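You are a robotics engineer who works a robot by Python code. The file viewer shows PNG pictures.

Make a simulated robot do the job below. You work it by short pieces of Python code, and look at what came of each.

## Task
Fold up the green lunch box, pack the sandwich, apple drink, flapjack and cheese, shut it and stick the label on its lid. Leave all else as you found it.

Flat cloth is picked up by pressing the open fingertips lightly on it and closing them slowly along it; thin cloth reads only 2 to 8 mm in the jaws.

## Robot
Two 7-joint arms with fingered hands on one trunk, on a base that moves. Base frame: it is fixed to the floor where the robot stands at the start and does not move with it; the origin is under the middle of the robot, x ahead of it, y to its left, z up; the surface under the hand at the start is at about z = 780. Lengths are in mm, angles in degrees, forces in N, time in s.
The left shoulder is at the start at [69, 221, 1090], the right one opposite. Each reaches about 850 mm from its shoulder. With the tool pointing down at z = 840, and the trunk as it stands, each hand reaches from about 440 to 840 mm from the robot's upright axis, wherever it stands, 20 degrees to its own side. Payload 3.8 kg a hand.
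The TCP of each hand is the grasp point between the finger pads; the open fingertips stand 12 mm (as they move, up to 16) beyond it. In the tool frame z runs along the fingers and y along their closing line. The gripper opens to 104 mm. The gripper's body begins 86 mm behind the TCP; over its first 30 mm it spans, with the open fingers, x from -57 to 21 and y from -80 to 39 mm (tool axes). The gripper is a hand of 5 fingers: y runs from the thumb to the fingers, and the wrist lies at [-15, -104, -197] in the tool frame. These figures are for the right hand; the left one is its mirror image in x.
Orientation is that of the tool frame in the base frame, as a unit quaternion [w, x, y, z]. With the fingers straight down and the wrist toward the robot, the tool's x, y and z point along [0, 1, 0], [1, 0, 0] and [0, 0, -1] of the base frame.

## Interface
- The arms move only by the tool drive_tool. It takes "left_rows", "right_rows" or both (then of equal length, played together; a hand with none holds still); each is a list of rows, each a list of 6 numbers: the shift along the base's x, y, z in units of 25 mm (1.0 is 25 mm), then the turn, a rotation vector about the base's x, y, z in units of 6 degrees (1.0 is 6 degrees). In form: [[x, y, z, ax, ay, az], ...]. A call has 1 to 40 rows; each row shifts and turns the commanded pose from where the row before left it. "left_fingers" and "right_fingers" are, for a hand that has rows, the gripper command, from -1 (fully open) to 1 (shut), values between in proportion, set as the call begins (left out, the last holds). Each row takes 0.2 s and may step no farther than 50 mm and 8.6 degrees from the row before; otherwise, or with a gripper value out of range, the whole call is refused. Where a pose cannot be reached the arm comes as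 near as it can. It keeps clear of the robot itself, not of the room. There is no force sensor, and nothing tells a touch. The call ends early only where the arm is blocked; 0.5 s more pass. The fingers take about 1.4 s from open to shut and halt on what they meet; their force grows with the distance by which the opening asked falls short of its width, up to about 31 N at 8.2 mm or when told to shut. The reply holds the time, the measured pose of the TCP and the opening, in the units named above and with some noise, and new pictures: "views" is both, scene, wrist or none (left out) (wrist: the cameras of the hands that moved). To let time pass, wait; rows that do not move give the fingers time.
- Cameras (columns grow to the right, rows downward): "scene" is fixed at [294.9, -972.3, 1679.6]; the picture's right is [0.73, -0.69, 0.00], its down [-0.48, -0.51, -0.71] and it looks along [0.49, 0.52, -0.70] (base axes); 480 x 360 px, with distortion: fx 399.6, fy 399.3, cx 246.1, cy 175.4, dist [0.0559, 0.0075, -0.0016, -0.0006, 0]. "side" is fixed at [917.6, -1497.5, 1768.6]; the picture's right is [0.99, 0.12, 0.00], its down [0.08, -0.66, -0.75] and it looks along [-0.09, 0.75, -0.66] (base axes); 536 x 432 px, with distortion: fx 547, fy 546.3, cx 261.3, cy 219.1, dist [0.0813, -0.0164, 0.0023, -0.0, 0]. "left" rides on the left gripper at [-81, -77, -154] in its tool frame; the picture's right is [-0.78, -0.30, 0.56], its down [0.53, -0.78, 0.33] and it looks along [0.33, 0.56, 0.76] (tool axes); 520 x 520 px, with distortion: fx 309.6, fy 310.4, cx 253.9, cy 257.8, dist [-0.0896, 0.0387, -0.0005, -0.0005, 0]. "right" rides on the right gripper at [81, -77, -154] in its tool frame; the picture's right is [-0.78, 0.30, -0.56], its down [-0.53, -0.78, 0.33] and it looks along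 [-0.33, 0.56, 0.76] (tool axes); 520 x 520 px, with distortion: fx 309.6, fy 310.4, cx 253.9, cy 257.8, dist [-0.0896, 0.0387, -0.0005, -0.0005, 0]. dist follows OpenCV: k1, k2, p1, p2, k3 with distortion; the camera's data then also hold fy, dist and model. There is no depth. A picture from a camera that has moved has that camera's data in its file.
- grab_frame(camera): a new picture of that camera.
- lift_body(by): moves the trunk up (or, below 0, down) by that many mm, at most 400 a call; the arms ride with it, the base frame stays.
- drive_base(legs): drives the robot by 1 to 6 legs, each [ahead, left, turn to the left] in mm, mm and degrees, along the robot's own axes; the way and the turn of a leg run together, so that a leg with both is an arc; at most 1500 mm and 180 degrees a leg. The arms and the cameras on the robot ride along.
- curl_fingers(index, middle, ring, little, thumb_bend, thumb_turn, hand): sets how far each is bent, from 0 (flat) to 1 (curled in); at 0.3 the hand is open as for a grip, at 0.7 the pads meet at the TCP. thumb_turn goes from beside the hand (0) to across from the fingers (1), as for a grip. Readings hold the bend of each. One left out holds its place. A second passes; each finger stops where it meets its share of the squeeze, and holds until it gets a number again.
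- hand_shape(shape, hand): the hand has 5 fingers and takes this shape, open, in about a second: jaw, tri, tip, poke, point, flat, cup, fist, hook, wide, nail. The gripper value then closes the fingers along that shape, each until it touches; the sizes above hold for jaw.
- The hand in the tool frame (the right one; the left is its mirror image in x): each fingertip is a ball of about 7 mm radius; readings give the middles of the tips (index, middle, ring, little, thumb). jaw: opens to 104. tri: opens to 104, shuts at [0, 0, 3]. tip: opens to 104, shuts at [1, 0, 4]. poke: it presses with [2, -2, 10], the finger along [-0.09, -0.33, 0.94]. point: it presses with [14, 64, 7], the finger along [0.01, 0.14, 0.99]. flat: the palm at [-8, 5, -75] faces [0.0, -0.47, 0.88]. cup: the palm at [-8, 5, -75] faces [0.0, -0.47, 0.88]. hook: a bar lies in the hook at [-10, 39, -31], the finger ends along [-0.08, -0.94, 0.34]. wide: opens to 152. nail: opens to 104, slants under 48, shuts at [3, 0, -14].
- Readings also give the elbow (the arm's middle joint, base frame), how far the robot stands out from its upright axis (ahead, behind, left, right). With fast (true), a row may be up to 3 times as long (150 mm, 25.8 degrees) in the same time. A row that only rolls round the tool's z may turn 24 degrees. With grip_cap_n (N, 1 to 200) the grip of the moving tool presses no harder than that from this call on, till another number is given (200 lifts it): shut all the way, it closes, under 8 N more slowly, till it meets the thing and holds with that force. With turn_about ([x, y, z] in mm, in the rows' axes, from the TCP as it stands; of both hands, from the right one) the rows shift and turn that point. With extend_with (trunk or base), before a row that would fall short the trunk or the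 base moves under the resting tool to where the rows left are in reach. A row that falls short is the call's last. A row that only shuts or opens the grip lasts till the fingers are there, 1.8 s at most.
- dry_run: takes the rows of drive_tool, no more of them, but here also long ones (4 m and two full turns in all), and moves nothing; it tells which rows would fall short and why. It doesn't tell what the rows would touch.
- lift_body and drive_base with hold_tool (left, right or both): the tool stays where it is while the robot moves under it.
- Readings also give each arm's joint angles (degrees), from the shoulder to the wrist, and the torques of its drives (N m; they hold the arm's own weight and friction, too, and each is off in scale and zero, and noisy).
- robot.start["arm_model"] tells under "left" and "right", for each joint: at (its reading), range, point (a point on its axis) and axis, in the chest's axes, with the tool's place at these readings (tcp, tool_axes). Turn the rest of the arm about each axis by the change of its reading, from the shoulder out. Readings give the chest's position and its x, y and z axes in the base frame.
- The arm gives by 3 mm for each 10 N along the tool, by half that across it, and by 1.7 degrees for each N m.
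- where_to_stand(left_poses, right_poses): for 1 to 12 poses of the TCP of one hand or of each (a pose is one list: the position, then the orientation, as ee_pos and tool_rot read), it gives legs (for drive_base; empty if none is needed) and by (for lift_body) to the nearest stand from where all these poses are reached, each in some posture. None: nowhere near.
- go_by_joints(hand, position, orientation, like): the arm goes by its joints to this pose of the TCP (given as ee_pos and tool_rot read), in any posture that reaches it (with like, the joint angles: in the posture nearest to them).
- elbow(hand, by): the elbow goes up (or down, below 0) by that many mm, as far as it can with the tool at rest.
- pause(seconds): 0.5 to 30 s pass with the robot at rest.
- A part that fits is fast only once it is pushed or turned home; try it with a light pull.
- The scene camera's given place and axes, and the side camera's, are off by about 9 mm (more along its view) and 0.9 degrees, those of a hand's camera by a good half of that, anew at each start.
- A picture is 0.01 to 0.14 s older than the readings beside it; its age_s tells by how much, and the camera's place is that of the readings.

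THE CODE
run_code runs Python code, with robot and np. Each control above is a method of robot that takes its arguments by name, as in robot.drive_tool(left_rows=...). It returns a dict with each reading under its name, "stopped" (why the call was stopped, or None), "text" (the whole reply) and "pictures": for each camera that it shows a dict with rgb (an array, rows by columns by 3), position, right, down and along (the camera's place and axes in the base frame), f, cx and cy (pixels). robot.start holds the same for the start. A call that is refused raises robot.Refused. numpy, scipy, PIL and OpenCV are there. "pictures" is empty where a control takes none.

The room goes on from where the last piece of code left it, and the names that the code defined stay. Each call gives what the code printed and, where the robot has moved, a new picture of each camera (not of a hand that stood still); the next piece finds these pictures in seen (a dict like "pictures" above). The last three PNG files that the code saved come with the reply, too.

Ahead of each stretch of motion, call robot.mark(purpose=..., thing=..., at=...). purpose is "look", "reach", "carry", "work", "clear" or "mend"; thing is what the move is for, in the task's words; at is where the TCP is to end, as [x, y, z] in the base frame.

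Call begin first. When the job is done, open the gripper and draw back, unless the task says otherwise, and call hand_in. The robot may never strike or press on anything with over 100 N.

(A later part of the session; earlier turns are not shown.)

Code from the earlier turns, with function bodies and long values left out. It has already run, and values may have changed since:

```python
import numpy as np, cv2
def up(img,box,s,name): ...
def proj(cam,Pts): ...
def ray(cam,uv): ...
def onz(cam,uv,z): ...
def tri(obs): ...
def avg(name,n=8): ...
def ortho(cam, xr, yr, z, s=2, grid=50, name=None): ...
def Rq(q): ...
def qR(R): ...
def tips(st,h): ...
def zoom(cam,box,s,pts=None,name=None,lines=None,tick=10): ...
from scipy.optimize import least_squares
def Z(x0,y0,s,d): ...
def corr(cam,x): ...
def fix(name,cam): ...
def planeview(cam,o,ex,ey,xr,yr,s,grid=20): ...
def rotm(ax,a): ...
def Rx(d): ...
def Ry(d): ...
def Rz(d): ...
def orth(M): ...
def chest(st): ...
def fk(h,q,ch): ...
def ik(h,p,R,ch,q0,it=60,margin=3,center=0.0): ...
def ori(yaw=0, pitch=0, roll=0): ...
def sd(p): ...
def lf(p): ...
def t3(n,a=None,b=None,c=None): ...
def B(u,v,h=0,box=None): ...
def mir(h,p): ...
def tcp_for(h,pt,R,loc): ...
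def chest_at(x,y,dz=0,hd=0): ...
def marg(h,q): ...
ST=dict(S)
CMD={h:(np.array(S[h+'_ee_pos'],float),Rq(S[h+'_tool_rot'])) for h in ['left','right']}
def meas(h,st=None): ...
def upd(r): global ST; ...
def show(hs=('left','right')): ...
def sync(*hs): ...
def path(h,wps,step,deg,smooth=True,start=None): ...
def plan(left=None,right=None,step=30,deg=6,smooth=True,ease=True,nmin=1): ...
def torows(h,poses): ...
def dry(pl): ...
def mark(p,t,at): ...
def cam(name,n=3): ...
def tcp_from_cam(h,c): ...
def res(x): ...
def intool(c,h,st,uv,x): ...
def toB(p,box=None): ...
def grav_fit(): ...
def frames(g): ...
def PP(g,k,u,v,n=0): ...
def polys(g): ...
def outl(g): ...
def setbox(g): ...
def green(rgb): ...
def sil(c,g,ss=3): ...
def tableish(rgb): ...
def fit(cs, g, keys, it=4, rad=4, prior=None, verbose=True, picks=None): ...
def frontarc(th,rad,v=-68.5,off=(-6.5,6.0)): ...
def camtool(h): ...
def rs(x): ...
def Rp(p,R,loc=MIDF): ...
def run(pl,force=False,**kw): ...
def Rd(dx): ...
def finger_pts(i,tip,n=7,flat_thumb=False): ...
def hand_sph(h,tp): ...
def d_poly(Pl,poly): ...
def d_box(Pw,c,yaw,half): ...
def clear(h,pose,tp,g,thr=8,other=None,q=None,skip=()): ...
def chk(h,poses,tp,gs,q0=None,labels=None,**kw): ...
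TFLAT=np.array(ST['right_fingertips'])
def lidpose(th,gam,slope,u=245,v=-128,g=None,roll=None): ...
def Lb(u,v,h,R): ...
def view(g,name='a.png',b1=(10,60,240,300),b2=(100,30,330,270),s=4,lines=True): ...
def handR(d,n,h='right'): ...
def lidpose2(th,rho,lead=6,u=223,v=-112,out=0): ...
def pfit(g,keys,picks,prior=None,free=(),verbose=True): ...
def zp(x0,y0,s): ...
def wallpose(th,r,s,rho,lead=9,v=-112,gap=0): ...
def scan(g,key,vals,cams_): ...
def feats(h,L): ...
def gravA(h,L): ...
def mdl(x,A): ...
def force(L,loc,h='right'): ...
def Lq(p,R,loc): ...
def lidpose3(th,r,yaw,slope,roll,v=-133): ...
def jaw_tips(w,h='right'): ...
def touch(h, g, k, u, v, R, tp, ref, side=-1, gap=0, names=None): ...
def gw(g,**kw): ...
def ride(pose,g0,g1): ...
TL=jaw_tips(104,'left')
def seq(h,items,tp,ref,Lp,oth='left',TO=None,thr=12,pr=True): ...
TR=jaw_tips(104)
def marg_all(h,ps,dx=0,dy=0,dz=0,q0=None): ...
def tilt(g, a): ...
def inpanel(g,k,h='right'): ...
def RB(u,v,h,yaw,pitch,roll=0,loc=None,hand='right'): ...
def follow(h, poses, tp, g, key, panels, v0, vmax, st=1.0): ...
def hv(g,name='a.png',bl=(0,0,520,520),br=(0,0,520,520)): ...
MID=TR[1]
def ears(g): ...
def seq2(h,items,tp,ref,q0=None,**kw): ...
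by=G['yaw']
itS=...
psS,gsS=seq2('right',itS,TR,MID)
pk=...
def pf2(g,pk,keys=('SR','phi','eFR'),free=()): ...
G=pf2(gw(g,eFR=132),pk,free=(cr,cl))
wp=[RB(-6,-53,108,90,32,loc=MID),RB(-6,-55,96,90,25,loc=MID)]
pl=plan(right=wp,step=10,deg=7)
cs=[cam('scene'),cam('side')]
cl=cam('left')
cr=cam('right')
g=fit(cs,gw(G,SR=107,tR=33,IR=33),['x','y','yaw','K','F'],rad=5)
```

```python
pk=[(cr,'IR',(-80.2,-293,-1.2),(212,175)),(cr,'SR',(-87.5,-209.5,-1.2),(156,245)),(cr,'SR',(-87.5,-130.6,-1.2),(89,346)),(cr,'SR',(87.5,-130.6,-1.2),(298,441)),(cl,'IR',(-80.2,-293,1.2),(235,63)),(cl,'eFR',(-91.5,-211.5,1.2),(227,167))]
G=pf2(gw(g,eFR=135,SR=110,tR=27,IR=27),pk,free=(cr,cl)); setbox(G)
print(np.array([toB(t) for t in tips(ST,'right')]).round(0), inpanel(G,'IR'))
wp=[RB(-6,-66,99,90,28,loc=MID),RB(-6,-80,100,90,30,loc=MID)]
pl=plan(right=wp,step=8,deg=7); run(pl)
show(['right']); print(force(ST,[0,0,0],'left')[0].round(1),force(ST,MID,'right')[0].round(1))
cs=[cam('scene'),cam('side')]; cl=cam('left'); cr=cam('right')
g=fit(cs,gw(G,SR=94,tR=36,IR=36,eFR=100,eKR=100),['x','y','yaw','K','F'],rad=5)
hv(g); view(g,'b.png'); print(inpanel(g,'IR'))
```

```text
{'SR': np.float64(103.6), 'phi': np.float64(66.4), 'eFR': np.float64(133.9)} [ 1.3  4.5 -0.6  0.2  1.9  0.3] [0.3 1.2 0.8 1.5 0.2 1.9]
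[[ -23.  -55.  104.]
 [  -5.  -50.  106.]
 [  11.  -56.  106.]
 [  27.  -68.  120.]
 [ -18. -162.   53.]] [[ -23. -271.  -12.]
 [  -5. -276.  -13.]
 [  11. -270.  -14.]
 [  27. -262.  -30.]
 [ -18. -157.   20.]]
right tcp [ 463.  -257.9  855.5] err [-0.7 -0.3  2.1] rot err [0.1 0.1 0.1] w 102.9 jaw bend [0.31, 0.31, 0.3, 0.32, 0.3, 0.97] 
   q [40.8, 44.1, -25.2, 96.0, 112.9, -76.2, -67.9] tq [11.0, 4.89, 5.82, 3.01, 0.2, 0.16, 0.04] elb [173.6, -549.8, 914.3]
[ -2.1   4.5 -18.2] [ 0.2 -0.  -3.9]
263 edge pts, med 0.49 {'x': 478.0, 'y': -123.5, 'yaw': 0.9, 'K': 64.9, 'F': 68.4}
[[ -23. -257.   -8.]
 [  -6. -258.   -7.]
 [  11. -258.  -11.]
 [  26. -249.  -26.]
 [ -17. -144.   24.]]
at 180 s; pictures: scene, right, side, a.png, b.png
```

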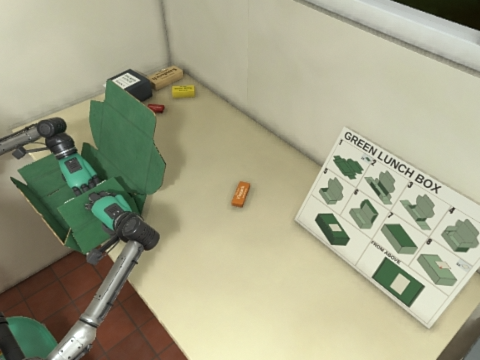

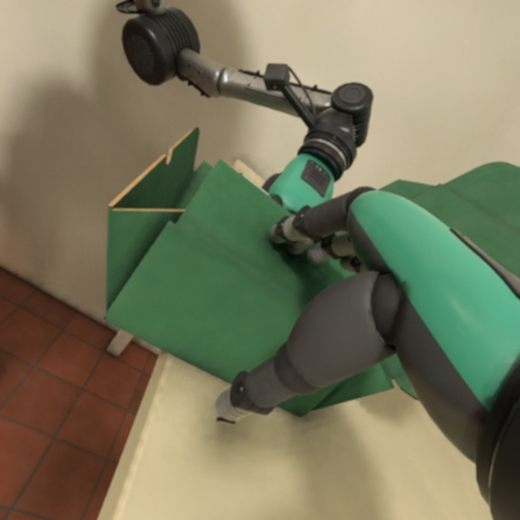

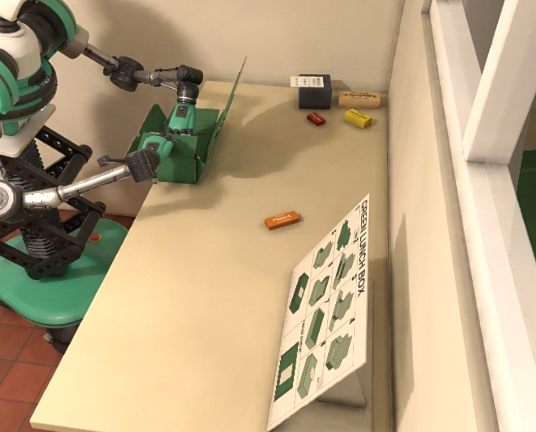

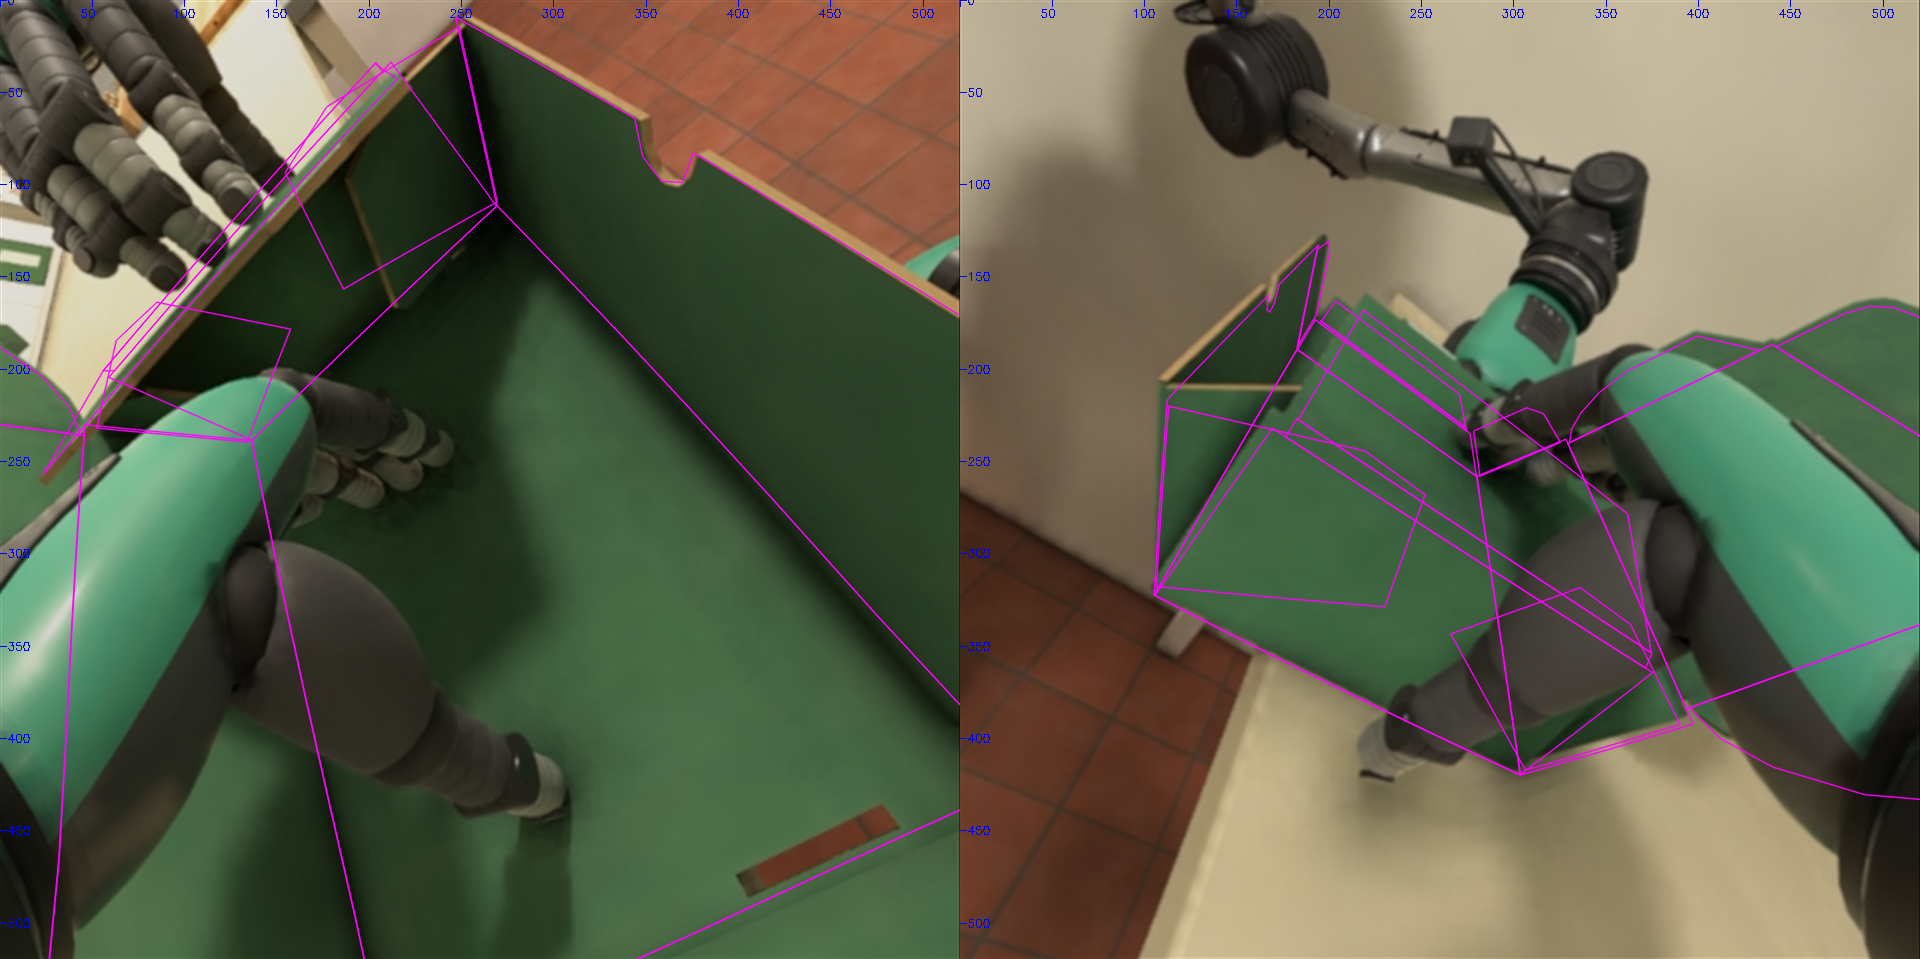

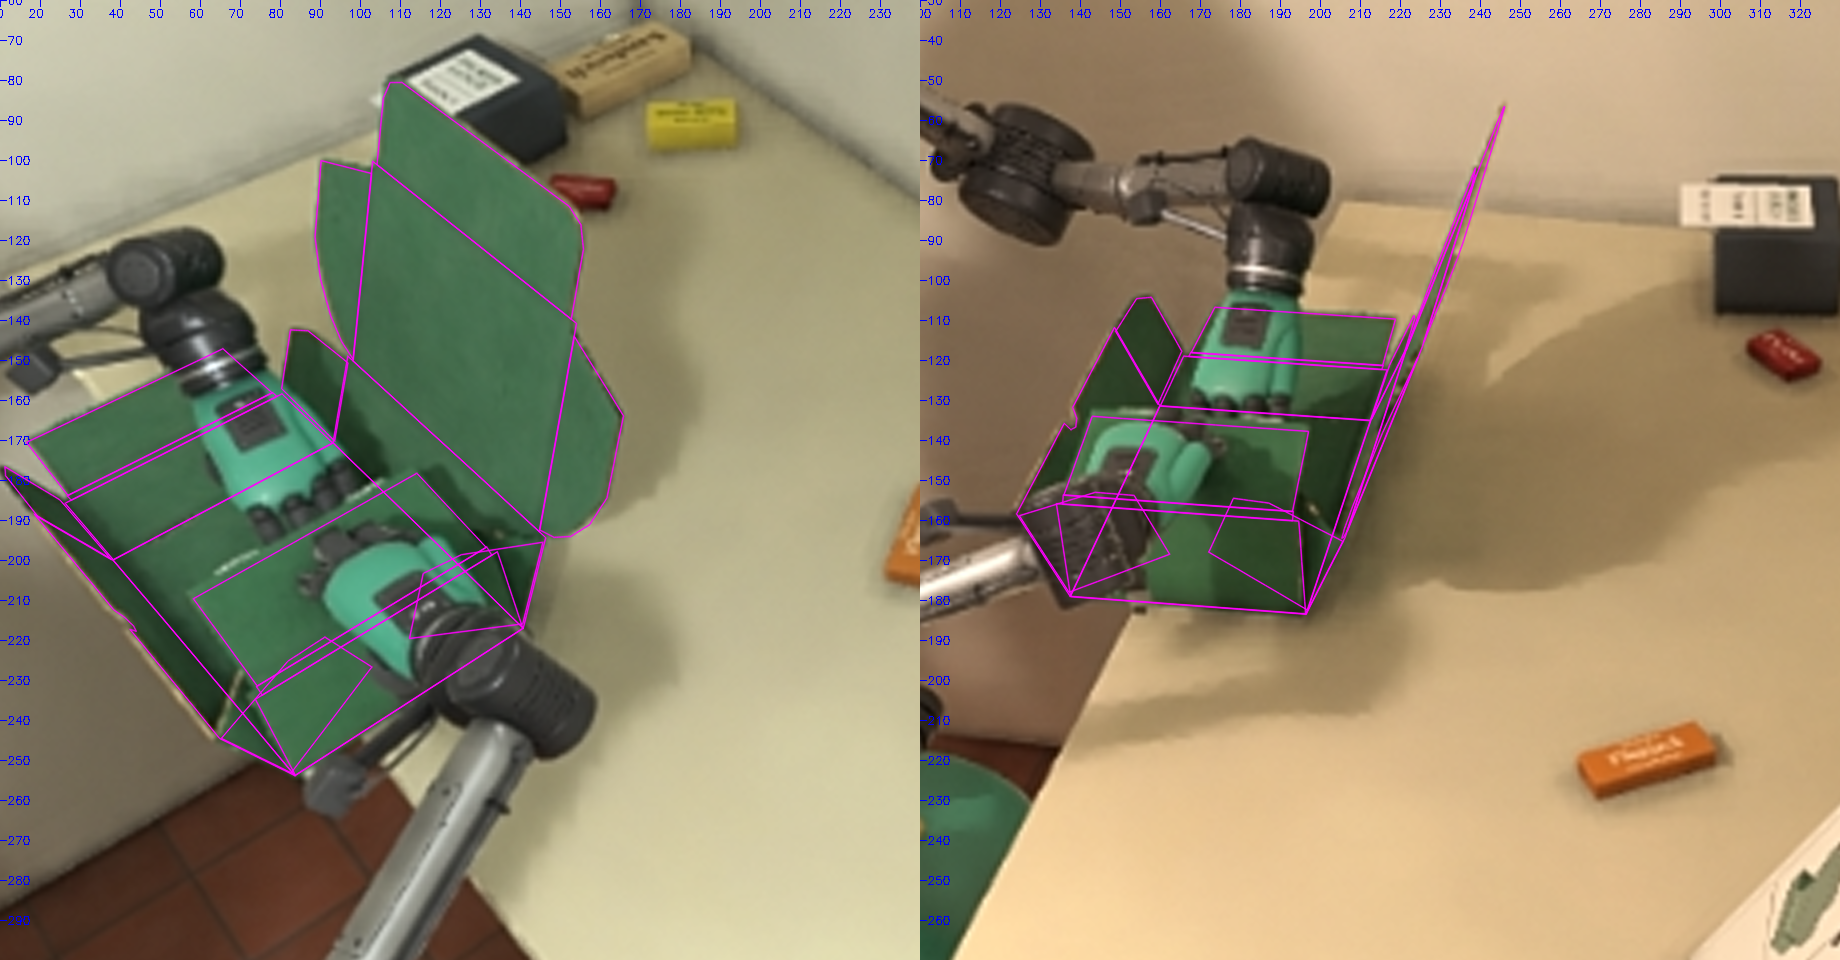

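```python
G=gw(g,SR=103,tR=28,IR=28,eFR=125,eKR=120); setbox(G)
mark('work','green lunch box',CMD['right'][0])
r=upd(robot.curl_fingers(index=0.02,middle=0.02,ring=0.02,little=0.02,hand='right'))
show(['right']); print(force(ST,[0,0,0],'left')[0].round(1),force(ST,[-10,85,-35],'right')[0].round(1))
print(np.array([toB(t) for t in tips(ST,'right')]).round(0))
cs=[cam('scene'),cam('side')]; cl=cam('left'); cr=cam('right')
g=fit(cs,gw(G,SR=88,tR=25,IR=25,eFR=90,eKR=90),['x','y','yaw','K','F'],rad=5)
hv(g); view(g,'b.png'); print(inpanel(g,'IR'))
```

```text
right tcp [ 463.2 -259.3  854.2] err [-0.5 -1.7  0.8] rot err [-0.1  0.  -0.2] w 121.6 fingers bend [0.17, 0.05, 0.01, 0.11, 0.31, 0.99] 
   q [40.8, 44.1, -25.3, 95.9, 112.8, -76.3, -67.8] tq [12.57, 3.71, 6.58, 4.11, 0.93, 0.47, -0.01] elb [173.6, -549.8, 914.3]
[ -2.7   4.7 -17.7] [-0.2  1.5 -0.7]
[[ -27.  -73.  118.]
 [  -5.  -56.  135.]
 [  16.  -62.  141.]
 [  34.  -90.  136.]
 [ -17. -186.   44.]]
315 edge pts, med 0.47 {'x': 478.6, 'y': -123.7, 'yaw': 1.0, 'K': 64.2, 'F': 66.9}
[[ -28. -281.   16.]
 [  -6. -304.   14.]
 [  15. -303.    6.]
 [  33. -280.  -10.]
 [ -18. -147.   -5.]]
at 184 s; pictures: scene, right, side, a.png, b.png
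```

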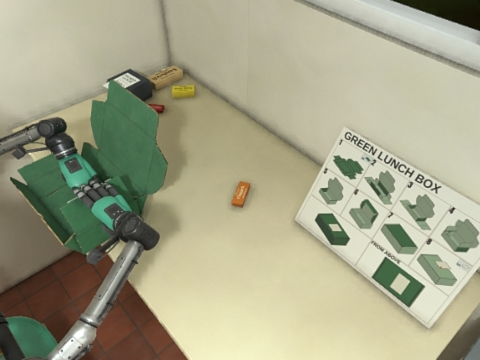

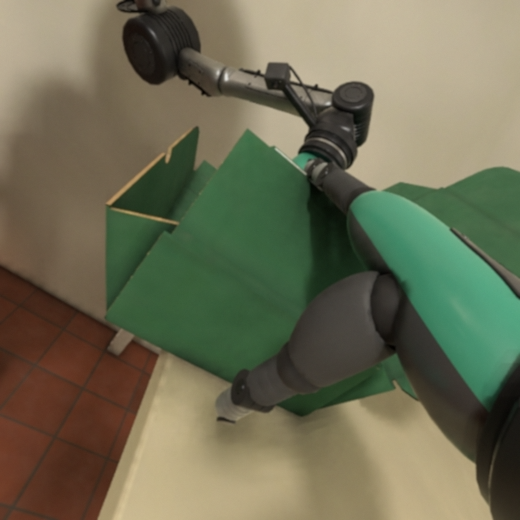

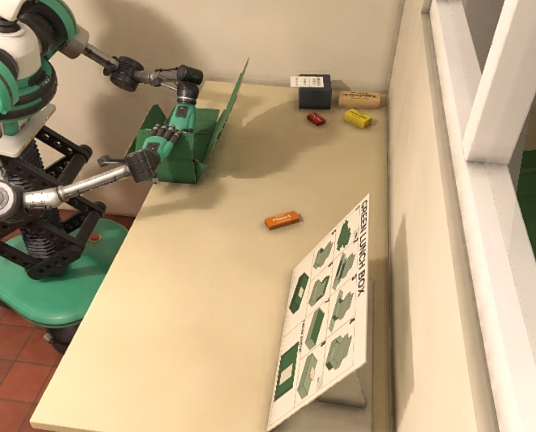

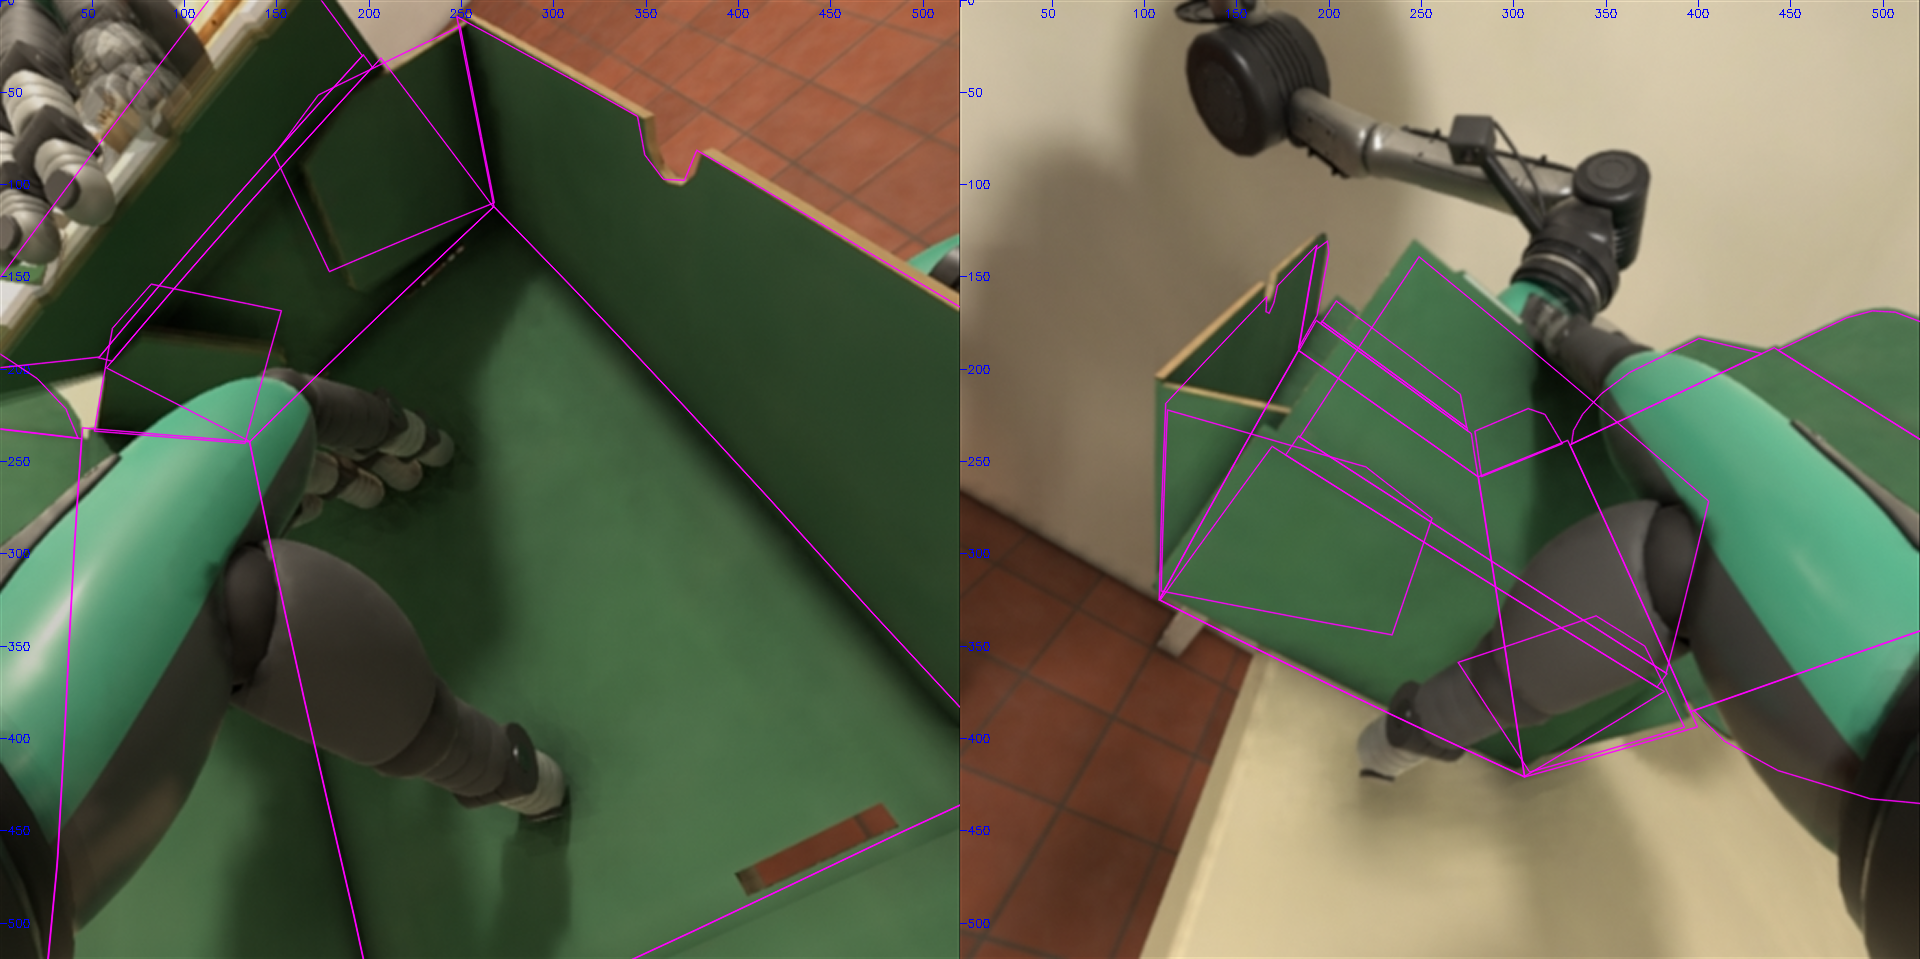

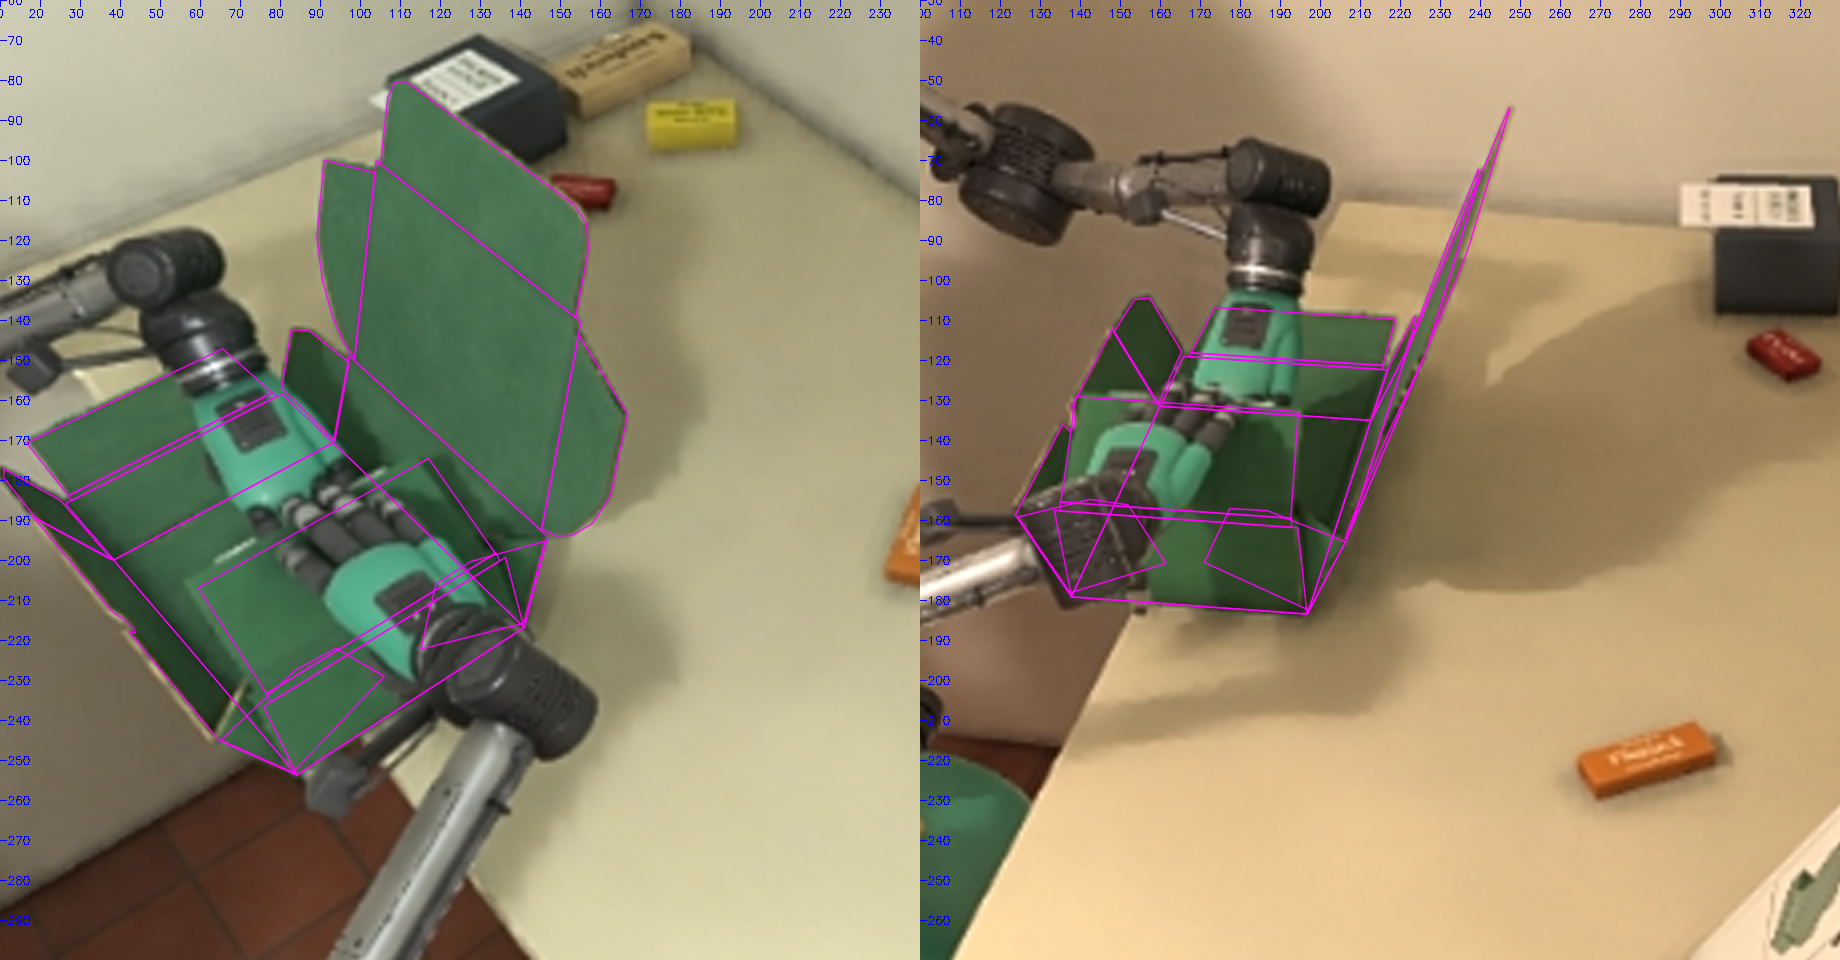

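```python
r=robot.grab_frame(camera='right'); print(list(r.keys())); 
if 'right_bend' in r: upd(r); show(['right']); print(np.array([toB(t) for t in tips(ST,'right')]).round(0), force(ST,[-10,85,-35],'right')[0].round(1))
cs=[cam('scene'),cam('side')]; cl=cam('left'); cr=cam('right')
hv(g); view(g,'b.png')
```

```text
['stopped', 'text', 'taken', 'pictures']
at 184 s; pictures: a.png, b.png
```

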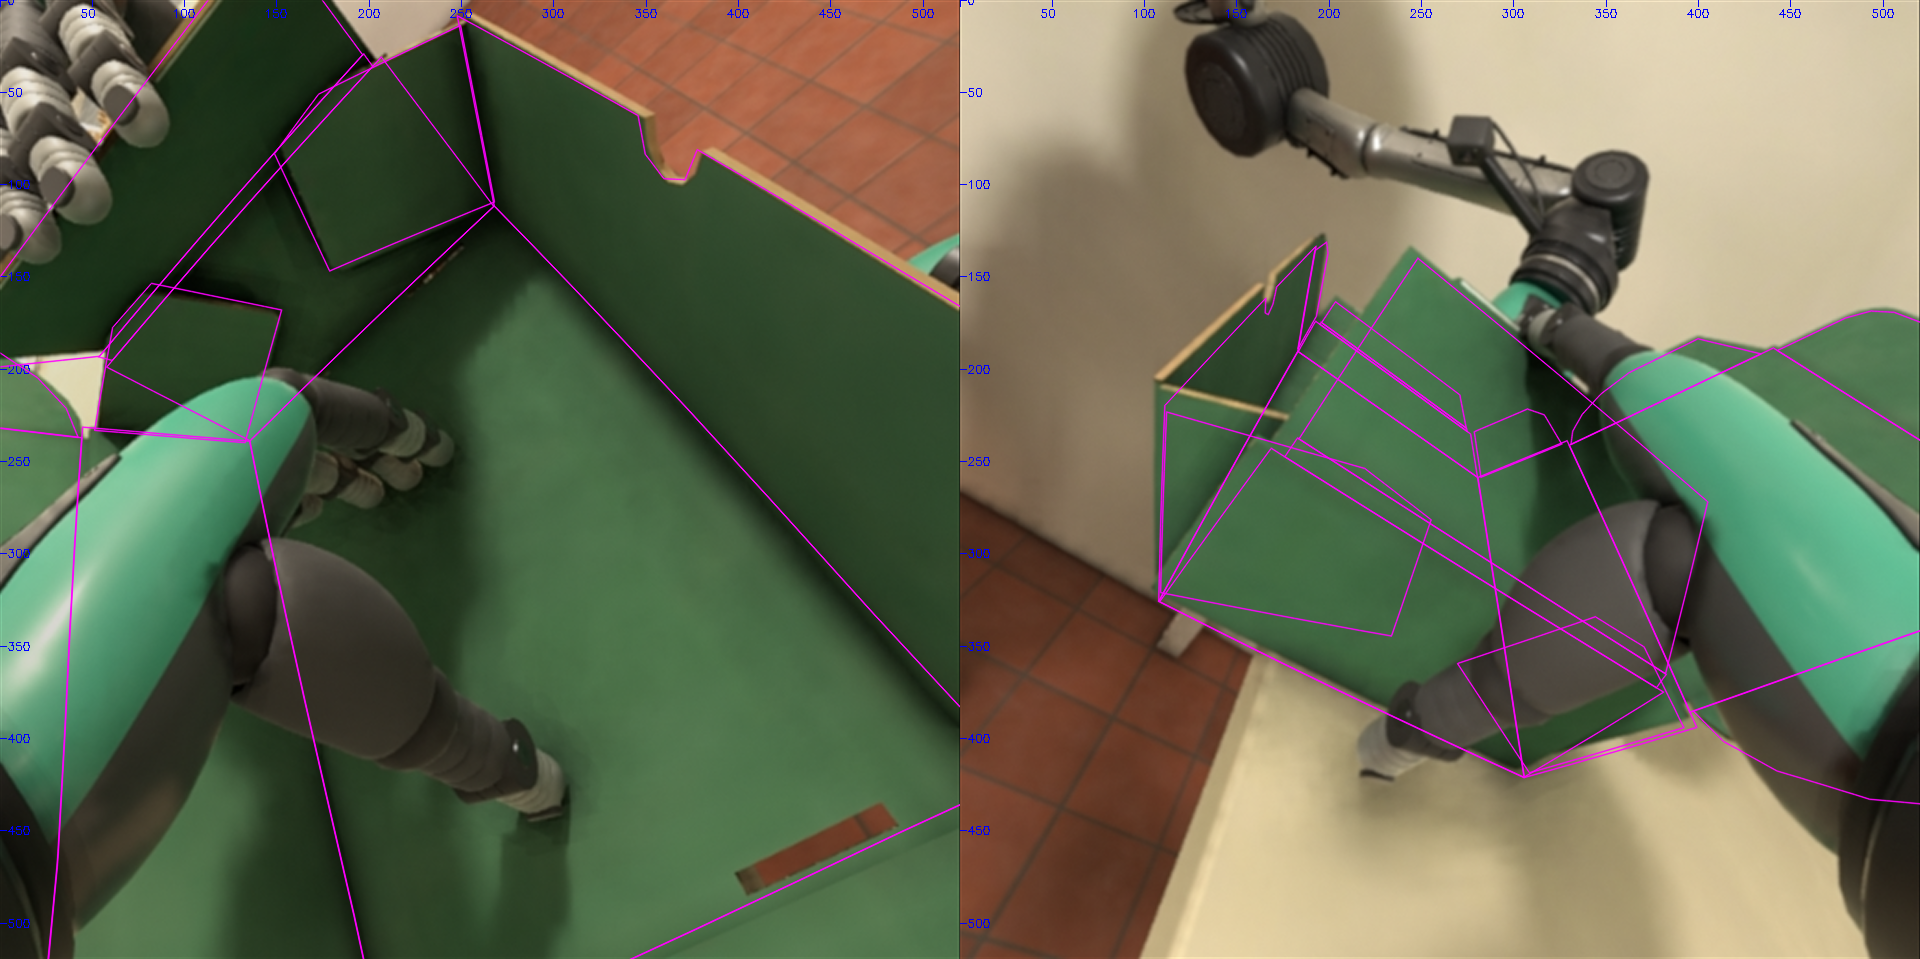

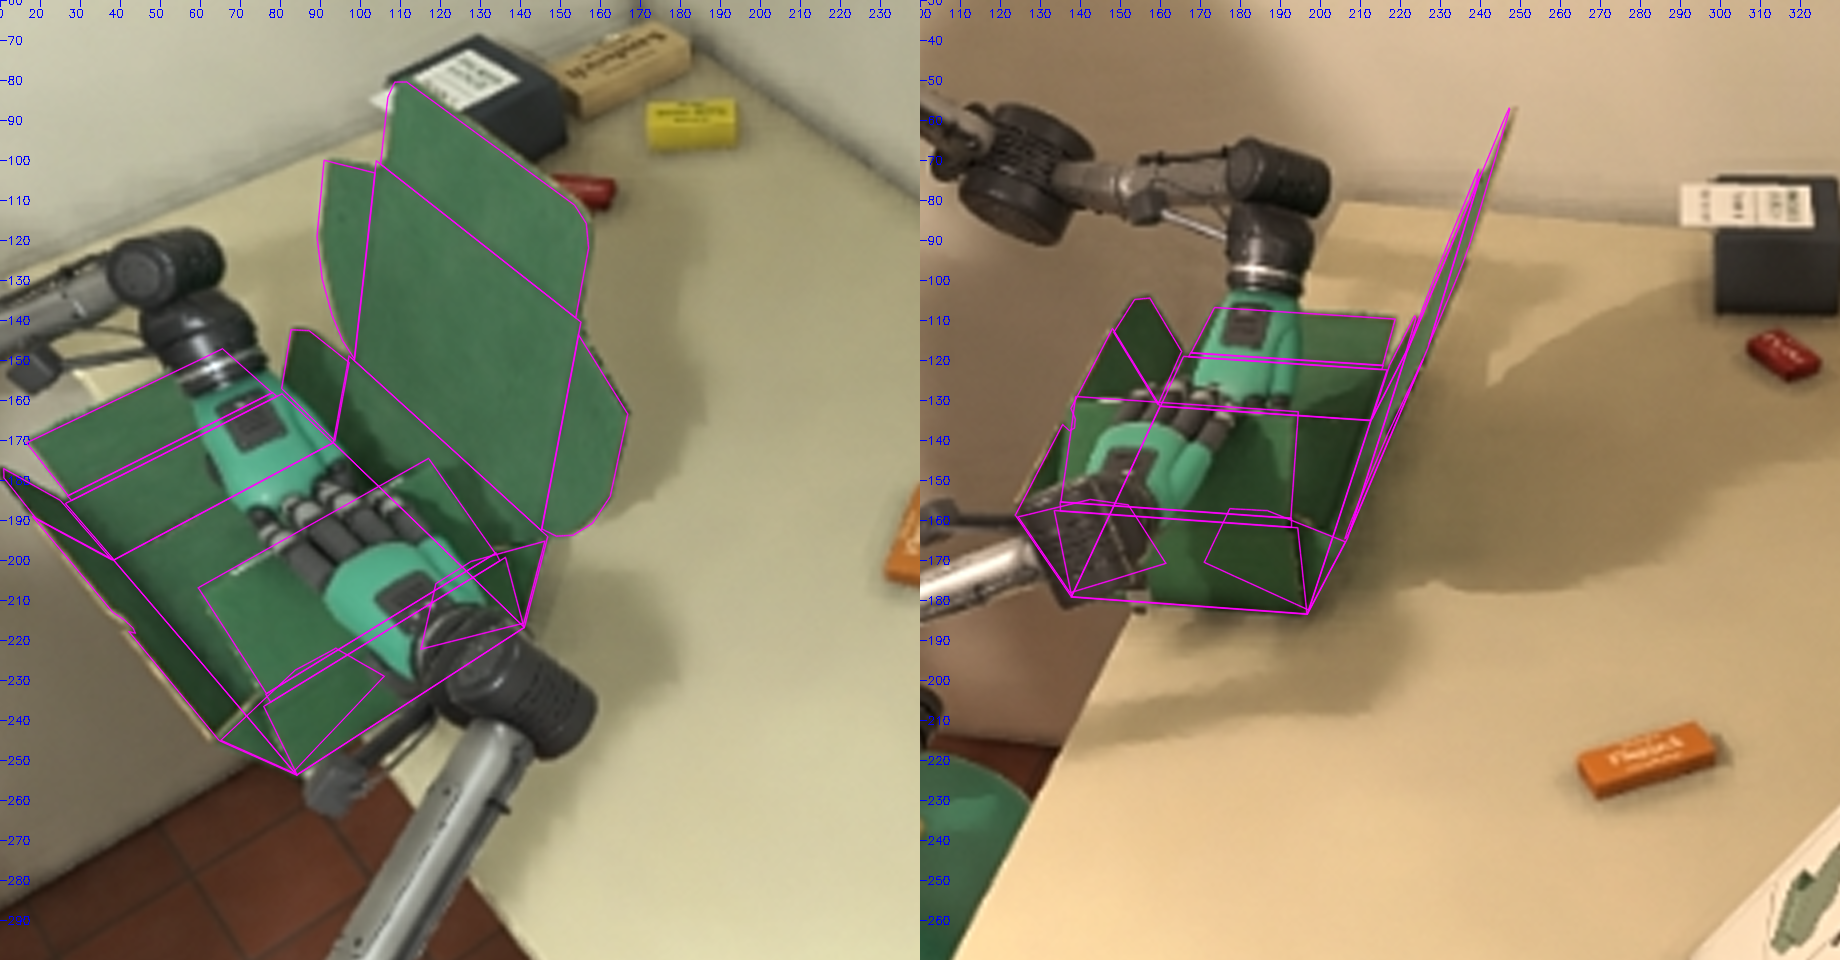

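```python
G=gw(g,SR=88,tR=26,IR=26); setbox(G)
TFJ=np.vstack([TFLAT[:4]+[0,-2,3],TR[4]]); MF=TFJ[1]
print(toB(CMD['right'][0]+CMD['right'][1]@MF).round(0))
wp=[RB(-6,-47,122,90,26,loc=MF),RB(-6,-46,101,90,19,loc=MF),RB(-6,-53,80,90,9,loc=MF)]
chk('right',wp,TFJ,[gw(G,tR=k,IR=k) for k in (33,42,50)],thr=25,other=('left',meas('left'),TL))
pl=plan(right=wp,step=12,deg=5); run(pl)
show(['right']); print(force(ST,[0,0,0],'left')[0].round(1),force(ST,MF,'right')[0].round(1)); print(np.array([toB(t) for t in tips(ST,'right')]).round(0))
cs=[cam('scene'),cam('side')]; cl=cam('left'); cr=cam('right')
g=fit(cs,gw(G,SR=88,tR=49,IR=49,K=75,F=75),['x','y','yaw','K','F'],rad=6)
hv(g); view(g,'b.png'); print(inpanel(g,'IR'))
```

```text
[ -6. -51. 140.]
0 ok m38(j6) IR/idx8:-5
1 ok m37(j6) eFR/idx2:23 eKR/lit3:19 tR/lit3:22 IR/idx8:-2 table/th8:24 other/mid8:25
2 ok m36(j6) eFR/idx2:14 eKR/lit4:10 SR/lit4:20 tR/lit4:14 IR/mid8:-3 other/mid8:16
right tcp [ 465.8 -270.4  842. ] err [ 1.2  6.9 14.7] rot err [ 2.9 -0.9  0. ] w 144.9 fingers bend [0.0, 0.05, 0.01, 0.0, 0.31, 0.99] 
   q [49.7, 46.9, -34.1, 99.6, 99.9, -78.7, -58.5] tq [2.68, 11.68, 0.44, -3.36, -4.96, -3.33, -0.11] elb [194.9, -560.3, 939.0]
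[ -3.6   5.7 -16.3] [ -0.3 -11.4 -22.8]
[[ -27.  -55.  108.]
 [  -5.  -51.   96.]
 [  16.  -56.  105.]
 [  40.  -79.  117.]
 [ -15. -204.   48.]]
255 edge pts, med 0.28 {'x': 478.5, 'y': -124.6, 'yaw': 0.9, 'K': 65.7, 'F': 70.3}
[[ -27. -287.  -31.]
 [  -5. -293.  -20.]
 [  16. -287.  -27.]
 [  40. -263.  -37.]
 [ -14. -145.   44.]]
at 188 s; pictures: scene, right, side, a.png, b.png
```

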